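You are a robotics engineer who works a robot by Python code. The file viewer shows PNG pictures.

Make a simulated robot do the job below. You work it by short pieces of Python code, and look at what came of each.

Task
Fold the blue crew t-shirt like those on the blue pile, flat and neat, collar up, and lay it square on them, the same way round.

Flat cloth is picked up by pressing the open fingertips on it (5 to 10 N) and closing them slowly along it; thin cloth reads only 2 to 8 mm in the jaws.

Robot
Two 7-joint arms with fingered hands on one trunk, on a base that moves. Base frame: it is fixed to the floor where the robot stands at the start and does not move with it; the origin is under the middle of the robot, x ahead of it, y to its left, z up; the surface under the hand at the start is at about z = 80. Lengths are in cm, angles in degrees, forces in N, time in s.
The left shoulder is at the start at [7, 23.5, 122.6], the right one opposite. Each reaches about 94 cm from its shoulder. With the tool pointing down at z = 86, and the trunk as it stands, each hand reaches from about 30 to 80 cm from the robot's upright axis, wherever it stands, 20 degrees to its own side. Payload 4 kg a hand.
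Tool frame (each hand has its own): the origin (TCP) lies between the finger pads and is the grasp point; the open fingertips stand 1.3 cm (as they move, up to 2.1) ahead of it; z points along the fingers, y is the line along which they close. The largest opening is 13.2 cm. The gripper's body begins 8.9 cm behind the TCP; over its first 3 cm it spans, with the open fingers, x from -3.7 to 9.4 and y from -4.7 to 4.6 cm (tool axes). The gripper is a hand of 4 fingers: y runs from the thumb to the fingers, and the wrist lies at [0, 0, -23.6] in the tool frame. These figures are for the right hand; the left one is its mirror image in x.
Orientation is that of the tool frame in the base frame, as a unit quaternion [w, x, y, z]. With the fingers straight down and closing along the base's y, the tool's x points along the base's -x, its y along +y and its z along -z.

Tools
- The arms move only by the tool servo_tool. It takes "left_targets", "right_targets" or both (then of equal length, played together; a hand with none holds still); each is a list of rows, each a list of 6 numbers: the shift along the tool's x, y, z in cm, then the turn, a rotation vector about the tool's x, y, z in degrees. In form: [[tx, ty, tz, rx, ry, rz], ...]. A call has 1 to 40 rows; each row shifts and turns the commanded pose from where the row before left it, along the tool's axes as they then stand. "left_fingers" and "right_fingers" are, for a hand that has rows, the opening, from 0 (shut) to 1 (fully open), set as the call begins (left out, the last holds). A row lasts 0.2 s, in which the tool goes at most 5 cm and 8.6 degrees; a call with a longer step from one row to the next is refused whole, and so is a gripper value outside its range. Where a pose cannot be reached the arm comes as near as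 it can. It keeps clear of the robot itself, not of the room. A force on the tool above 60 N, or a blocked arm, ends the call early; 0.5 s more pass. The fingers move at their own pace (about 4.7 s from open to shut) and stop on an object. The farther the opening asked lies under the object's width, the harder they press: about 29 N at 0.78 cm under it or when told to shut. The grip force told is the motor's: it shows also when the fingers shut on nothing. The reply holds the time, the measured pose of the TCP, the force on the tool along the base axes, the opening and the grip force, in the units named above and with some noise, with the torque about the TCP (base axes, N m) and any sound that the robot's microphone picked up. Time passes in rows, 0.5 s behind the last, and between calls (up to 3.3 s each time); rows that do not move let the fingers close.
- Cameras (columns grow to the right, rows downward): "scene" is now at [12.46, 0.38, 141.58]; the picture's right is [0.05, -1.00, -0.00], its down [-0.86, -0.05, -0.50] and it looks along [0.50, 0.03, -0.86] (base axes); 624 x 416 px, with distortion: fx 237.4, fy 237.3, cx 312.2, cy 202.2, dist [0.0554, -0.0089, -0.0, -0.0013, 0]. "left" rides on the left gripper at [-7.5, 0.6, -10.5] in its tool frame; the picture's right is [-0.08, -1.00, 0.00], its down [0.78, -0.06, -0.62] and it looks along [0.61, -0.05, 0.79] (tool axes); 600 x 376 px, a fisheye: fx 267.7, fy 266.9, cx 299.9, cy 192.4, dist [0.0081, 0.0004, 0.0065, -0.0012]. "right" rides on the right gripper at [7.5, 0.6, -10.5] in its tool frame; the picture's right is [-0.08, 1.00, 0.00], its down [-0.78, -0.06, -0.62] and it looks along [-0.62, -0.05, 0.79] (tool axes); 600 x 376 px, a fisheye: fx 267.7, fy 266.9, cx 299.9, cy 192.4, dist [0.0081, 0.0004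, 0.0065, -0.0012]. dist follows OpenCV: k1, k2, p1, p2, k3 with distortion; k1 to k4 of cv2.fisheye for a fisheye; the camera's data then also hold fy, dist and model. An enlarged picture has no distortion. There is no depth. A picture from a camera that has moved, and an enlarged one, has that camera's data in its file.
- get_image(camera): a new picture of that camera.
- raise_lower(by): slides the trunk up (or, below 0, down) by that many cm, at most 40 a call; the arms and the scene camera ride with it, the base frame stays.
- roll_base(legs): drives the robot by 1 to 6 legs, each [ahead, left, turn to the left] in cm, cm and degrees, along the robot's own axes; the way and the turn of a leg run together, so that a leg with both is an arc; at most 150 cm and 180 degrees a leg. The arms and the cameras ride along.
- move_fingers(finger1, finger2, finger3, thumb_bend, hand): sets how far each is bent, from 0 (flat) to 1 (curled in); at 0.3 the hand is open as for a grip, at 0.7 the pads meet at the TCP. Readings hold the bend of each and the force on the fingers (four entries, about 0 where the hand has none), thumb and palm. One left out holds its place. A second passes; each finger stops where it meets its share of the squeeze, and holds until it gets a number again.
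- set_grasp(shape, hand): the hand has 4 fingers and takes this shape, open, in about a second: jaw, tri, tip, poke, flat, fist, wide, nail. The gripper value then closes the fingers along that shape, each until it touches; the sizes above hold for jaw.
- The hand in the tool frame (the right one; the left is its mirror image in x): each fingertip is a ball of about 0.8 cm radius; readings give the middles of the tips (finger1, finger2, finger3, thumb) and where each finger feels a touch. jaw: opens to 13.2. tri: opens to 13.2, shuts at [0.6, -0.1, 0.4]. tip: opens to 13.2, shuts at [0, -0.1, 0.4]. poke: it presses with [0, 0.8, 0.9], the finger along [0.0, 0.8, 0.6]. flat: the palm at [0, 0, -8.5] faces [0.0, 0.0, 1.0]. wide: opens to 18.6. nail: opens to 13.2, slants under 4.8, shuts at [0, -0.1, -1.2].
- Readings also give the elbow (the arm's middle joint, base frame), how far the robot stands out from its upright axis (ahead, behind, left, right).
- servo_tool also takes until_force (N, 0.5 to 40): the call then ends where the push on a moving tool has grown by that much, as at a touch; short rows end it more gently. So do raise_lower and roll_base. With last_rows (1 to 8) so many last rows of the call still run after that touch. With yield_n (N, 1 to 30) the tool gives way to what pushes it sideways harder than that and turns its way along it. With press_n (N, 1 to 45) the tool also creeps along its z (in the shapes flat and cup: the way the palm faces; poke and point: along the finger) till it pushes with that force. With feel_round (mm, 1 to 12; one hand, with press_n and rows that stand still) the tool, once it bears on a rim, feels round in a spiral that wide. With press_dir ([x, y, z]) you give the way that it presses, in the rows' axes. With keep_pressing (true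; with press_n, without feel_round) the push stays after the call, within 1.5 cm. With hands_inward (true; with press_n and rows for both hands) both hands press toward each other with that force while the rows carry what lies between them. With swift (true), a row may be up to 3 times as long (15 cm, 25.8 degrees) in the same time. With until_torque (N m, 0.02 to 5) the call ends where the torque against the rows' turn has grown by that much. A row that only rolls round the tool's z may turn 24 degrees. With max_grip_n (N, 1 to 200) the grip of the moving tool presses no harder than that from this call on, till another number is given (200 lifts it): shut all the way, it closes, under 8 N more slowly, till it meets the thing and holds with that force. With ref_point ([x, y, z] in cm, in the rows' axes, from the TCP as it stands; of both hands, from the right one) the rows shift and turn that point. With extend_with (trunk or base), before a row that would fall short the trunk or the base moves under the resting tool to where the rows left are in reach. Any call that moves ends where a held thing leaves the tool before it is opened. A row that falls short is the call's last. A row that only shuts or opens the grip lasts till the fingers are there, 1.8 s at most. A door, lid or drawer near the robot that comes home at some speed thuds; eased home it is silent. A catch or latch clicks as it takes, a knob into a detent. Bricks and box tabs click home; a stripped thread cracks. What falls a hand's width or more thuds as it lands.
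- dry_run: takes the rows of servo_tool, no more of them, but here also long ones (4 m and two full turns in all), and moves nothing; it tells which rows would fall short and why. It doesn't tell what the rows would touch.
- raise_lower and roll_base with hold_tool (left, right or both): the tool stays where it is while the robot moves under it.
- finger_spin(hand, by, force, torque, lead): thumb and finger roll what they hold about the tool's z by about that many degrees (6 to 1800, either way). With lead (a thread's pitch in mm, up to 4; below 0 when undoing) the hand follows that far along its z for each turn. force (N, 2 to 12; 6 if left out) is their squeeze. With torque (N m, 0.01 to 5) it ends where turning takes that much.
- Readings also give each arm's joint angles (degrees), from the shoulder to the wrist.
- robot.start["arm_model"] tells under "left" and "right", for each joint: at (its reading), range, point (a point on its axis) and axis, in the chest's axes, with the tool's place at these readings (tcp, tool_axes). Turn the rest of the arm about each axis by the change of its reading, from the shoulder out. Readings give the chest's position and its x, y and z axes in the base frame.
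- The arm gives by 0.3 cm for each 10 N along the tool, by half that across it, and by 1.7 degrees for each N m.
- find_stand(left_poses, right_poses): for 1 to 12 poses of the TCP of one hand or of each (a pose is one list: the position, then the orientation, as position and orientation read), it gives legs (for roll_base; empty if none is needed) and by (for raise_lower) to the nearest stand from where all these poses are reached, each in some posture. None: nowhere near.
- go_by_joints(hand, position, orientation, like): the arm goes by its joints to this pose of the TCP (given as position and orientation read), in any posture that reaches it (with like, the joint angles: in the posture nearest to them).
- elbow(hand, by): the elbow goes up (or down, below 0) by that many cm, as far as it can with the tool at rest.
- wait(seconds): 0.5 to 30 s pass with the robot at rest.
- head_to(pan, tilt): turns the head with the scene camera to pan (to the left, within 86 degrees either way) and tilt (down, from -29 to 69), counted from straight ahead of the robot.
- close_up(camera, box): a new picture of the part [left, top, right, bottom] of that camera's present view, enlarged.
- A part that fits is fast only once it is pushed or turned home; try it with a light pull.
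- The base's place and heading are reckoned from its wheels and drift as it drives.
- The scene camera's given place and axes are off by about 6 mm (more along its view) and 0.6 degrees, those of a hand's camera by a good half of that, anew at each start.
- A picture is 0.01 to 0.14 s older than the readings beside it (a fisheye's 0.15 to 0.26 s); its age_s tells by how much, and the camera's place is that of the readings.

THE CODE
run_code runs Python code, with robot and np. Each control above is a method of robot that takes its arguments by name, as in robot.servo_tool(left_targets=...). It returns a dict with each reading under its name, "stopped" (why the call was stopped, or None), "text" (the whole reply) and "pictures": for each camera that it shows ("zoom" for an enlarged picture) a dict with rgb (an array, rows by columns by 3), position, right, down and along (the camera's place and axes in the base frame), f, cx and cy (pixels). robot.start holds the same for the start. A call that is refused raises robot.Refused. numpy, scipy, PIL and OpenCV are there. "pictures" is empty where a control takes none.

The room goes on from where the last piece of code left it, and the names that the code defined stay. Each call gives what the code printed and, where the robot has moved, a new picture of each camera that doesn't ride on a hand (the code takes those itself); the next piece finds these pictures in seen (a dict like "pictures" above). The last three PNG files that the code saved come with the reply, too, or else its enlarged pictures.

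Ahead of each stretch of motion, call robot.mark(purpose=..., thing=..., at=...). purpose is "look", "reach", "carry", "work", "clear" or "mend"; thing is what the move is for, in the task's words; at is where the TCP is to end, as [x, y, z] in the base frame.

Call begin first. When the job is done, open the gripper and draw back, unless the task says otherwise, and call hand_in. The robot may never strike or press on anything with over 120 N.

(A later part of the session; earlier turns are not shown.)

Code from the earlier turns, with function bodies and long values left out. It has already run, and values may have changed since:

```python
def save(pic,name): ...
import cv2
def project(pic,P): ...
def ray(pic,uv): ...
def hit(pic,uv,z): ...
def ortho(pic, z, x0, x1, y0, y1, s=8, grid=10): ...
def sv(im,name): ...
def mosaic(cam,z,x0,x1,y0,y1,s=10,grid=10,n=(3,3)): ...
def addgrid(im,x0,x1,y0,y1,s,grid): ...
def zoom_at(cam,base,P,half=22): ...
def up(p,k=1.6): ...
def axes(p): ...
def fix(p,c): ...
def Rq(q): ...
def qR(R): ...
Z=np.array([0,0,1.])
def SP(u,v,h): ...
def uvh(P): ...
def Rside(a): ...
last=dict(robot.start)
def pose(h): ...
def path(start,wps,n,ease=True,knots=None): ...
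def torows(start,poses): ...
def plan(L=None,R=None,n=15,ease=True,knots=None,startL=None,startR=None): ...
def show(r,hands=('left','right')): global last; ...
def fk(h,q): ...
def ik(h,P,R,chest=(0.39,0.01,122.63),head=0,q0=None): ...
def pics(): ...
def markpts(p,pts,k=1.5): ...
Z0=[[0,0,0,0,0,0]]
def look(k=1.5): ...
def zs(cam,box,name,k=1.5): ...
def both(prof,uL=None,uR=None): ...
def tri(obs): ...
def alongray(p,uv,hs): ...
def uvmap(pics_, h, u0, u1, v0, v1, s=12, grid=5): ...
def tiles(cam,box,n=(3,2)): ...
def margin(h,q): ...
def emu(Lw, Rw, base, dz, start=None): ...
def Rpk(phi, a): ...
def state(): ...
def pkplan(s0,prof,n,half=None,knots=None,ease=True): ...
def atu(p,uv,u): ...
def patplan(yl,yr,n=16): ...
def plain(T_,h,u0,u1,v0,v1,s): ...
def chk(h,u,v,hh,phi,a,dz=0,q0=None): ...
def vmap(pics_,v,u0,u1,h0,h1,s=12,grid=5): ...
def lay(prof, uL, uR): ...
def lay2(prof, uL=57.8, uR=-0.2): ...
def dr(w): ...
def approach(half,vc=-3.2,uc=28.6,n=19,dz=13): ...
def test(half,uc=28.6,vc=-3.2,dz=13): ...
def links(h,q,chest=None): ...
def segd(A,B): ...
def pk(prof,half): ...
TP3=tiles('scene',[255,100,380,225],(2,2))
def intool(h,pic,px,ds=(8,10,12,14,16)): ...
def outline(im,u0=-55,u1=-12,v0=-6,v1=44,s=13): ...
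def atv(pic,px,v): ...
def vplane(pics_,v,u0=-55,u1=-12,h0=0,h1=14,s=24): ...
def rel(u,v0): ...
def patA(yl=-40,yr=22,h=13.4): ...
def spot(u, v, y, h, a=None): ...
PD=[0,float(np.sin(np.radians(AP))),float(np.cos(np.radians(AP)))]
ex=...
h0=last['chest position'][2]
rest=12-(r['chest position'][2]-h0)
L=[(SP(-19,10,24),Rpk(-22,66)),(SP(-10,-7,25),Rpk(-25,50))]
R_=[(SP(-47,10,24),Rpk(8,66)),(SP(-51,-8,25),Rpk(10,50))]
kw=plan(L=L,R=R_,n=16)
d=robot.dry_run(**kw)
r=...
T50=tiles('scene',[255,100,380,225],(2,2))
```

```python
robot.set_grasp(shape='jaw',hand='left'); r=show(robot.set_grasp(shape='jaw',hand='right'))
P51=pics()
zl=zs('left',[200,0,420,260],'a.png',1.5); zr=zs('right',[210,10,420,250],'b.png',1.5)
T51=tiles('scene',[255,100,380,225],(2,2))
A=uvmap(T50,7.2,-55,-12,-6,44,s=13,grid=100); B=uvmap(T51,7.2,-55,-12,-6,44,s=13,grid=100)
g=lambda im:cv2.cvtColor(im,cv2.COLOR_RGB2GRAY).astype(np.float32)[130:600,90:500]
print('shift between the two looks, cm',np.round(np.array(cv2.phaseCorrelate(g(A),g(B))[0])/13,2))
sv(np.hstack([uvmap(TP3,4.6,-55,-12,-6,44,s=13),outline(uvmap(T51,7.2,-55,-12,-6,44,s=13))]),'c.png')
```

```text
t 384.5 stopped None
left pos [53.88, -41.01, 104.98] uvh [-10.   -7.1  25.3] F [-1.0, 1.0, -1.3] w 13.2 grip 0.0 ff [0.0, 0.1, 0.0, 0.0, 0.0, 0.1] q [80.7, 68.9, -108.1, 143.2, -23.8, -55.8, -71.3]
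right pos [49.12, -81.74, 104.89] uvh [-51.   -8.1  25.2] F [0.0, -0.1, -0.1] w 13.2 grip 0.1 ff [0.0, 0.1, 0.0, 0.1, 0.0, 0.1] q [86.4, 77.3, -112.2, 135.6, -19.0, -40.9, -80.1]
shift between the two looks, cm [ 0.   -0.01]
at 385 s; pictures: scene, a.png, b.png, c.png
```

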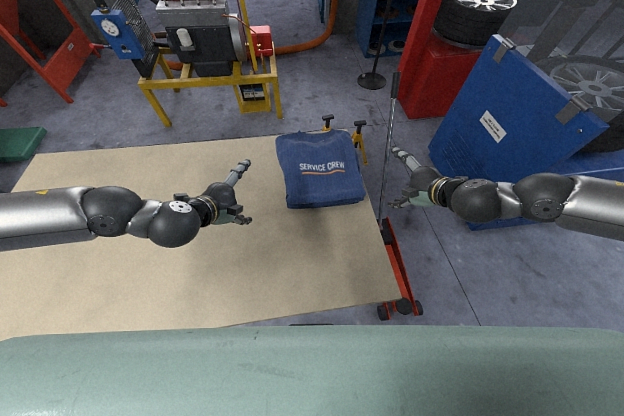

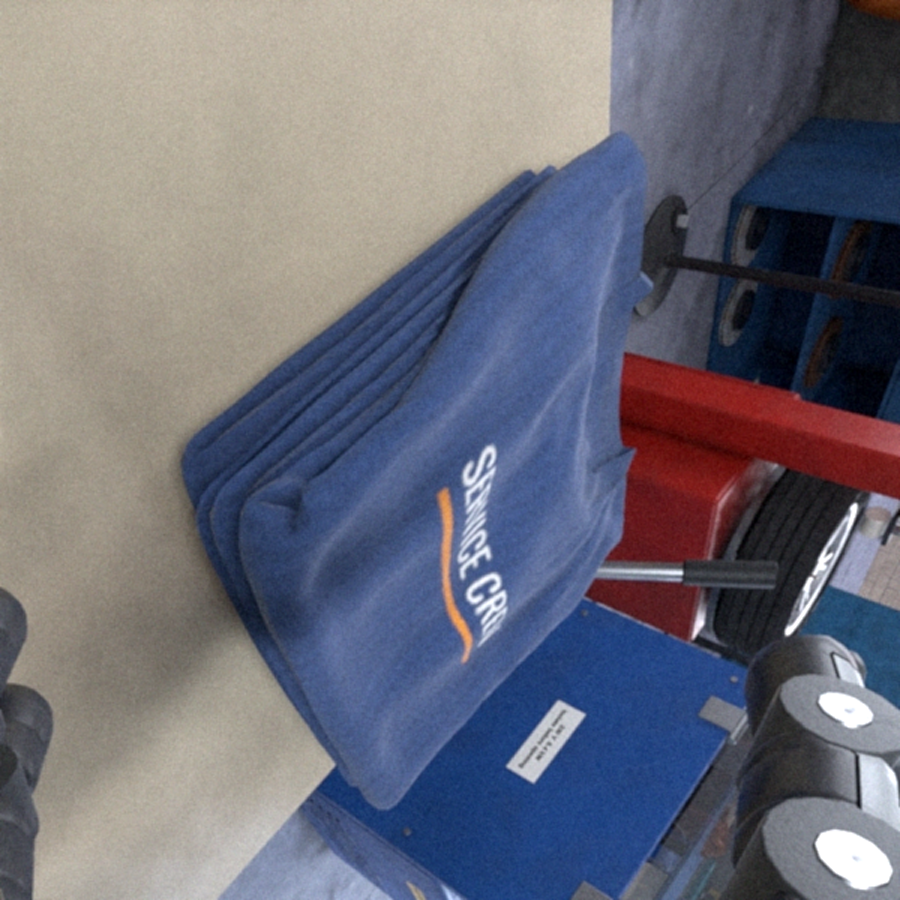

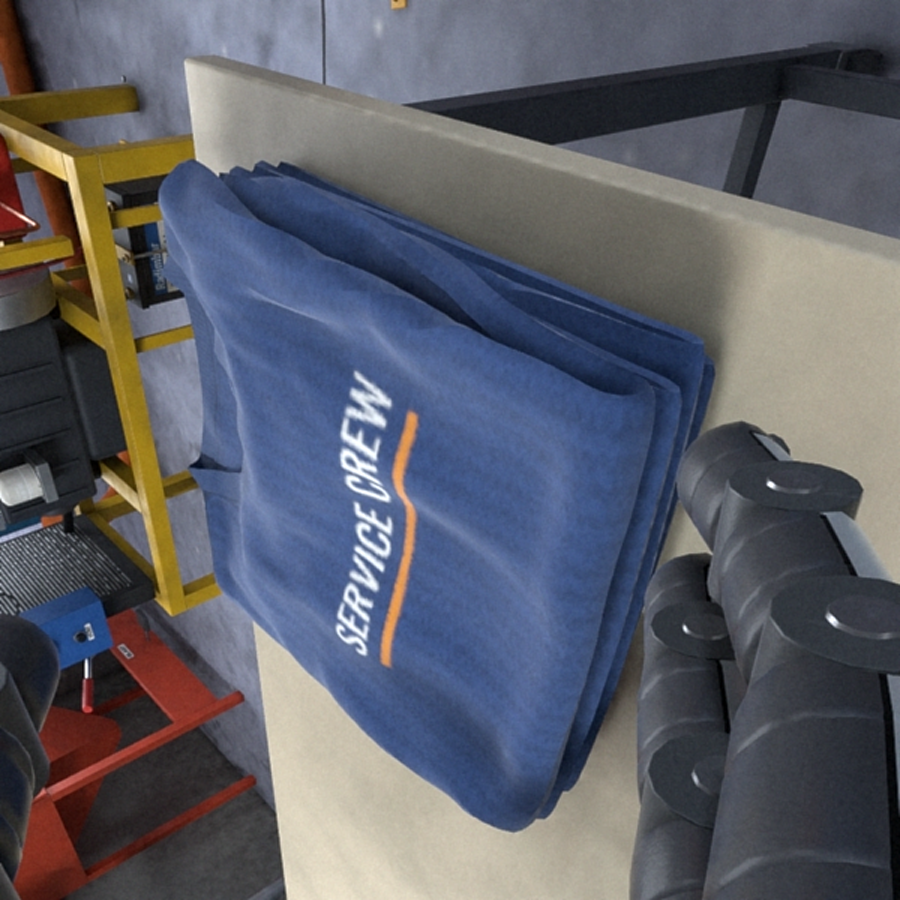

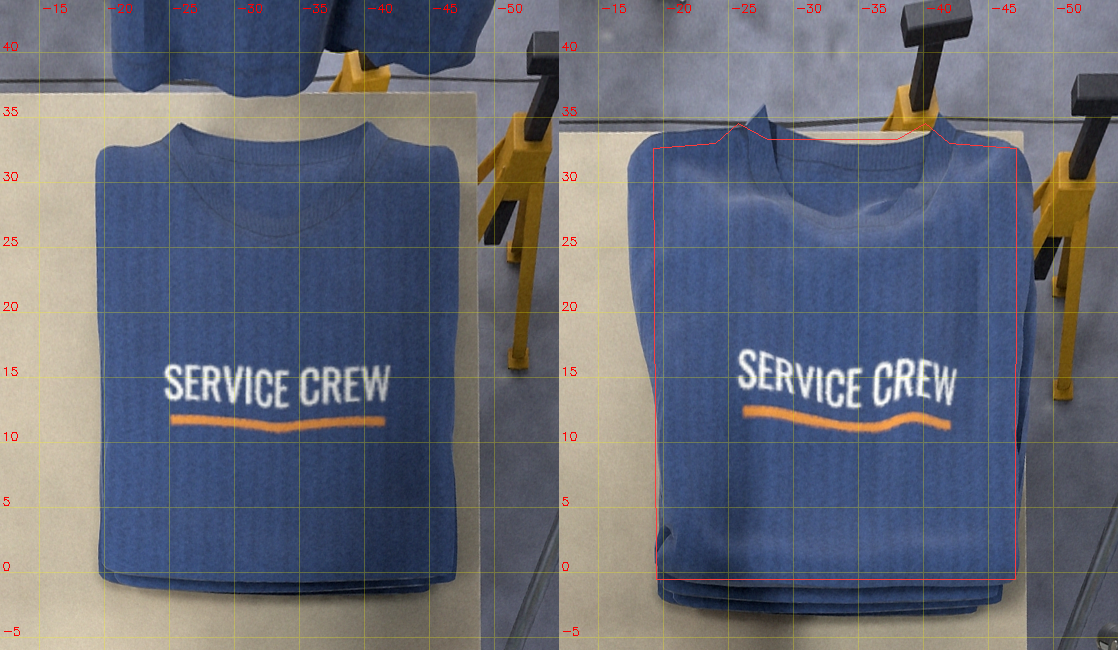

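```python
for nm,a,b in [('orange L',(443,490),(387,665)),('orange R',(465,660),(412,413)),('collar R',(634,449),(185,292)),('collar L',(653,284),(192,466))]:
    X,e=tri([(zl,np.array(a)/1.5),(zr,np.array(b)/1.5)]); print(nm,uvh(X).round(1),e)
```

```text
orange L [-28.   10.8   8.1] [0.29, 0.29]
orange R [-43.6   9.8   8. ] [0.1, 0.1]
collar R [-42.2  32.8   7.3] [1.1, 1.1]
collar L [-29.7  34.9   7.2] [0.79, 0.79]
at 385 s; pictures: none, as the robot has not moved
```

Request:
hand_in()

```text
Handed in.
```

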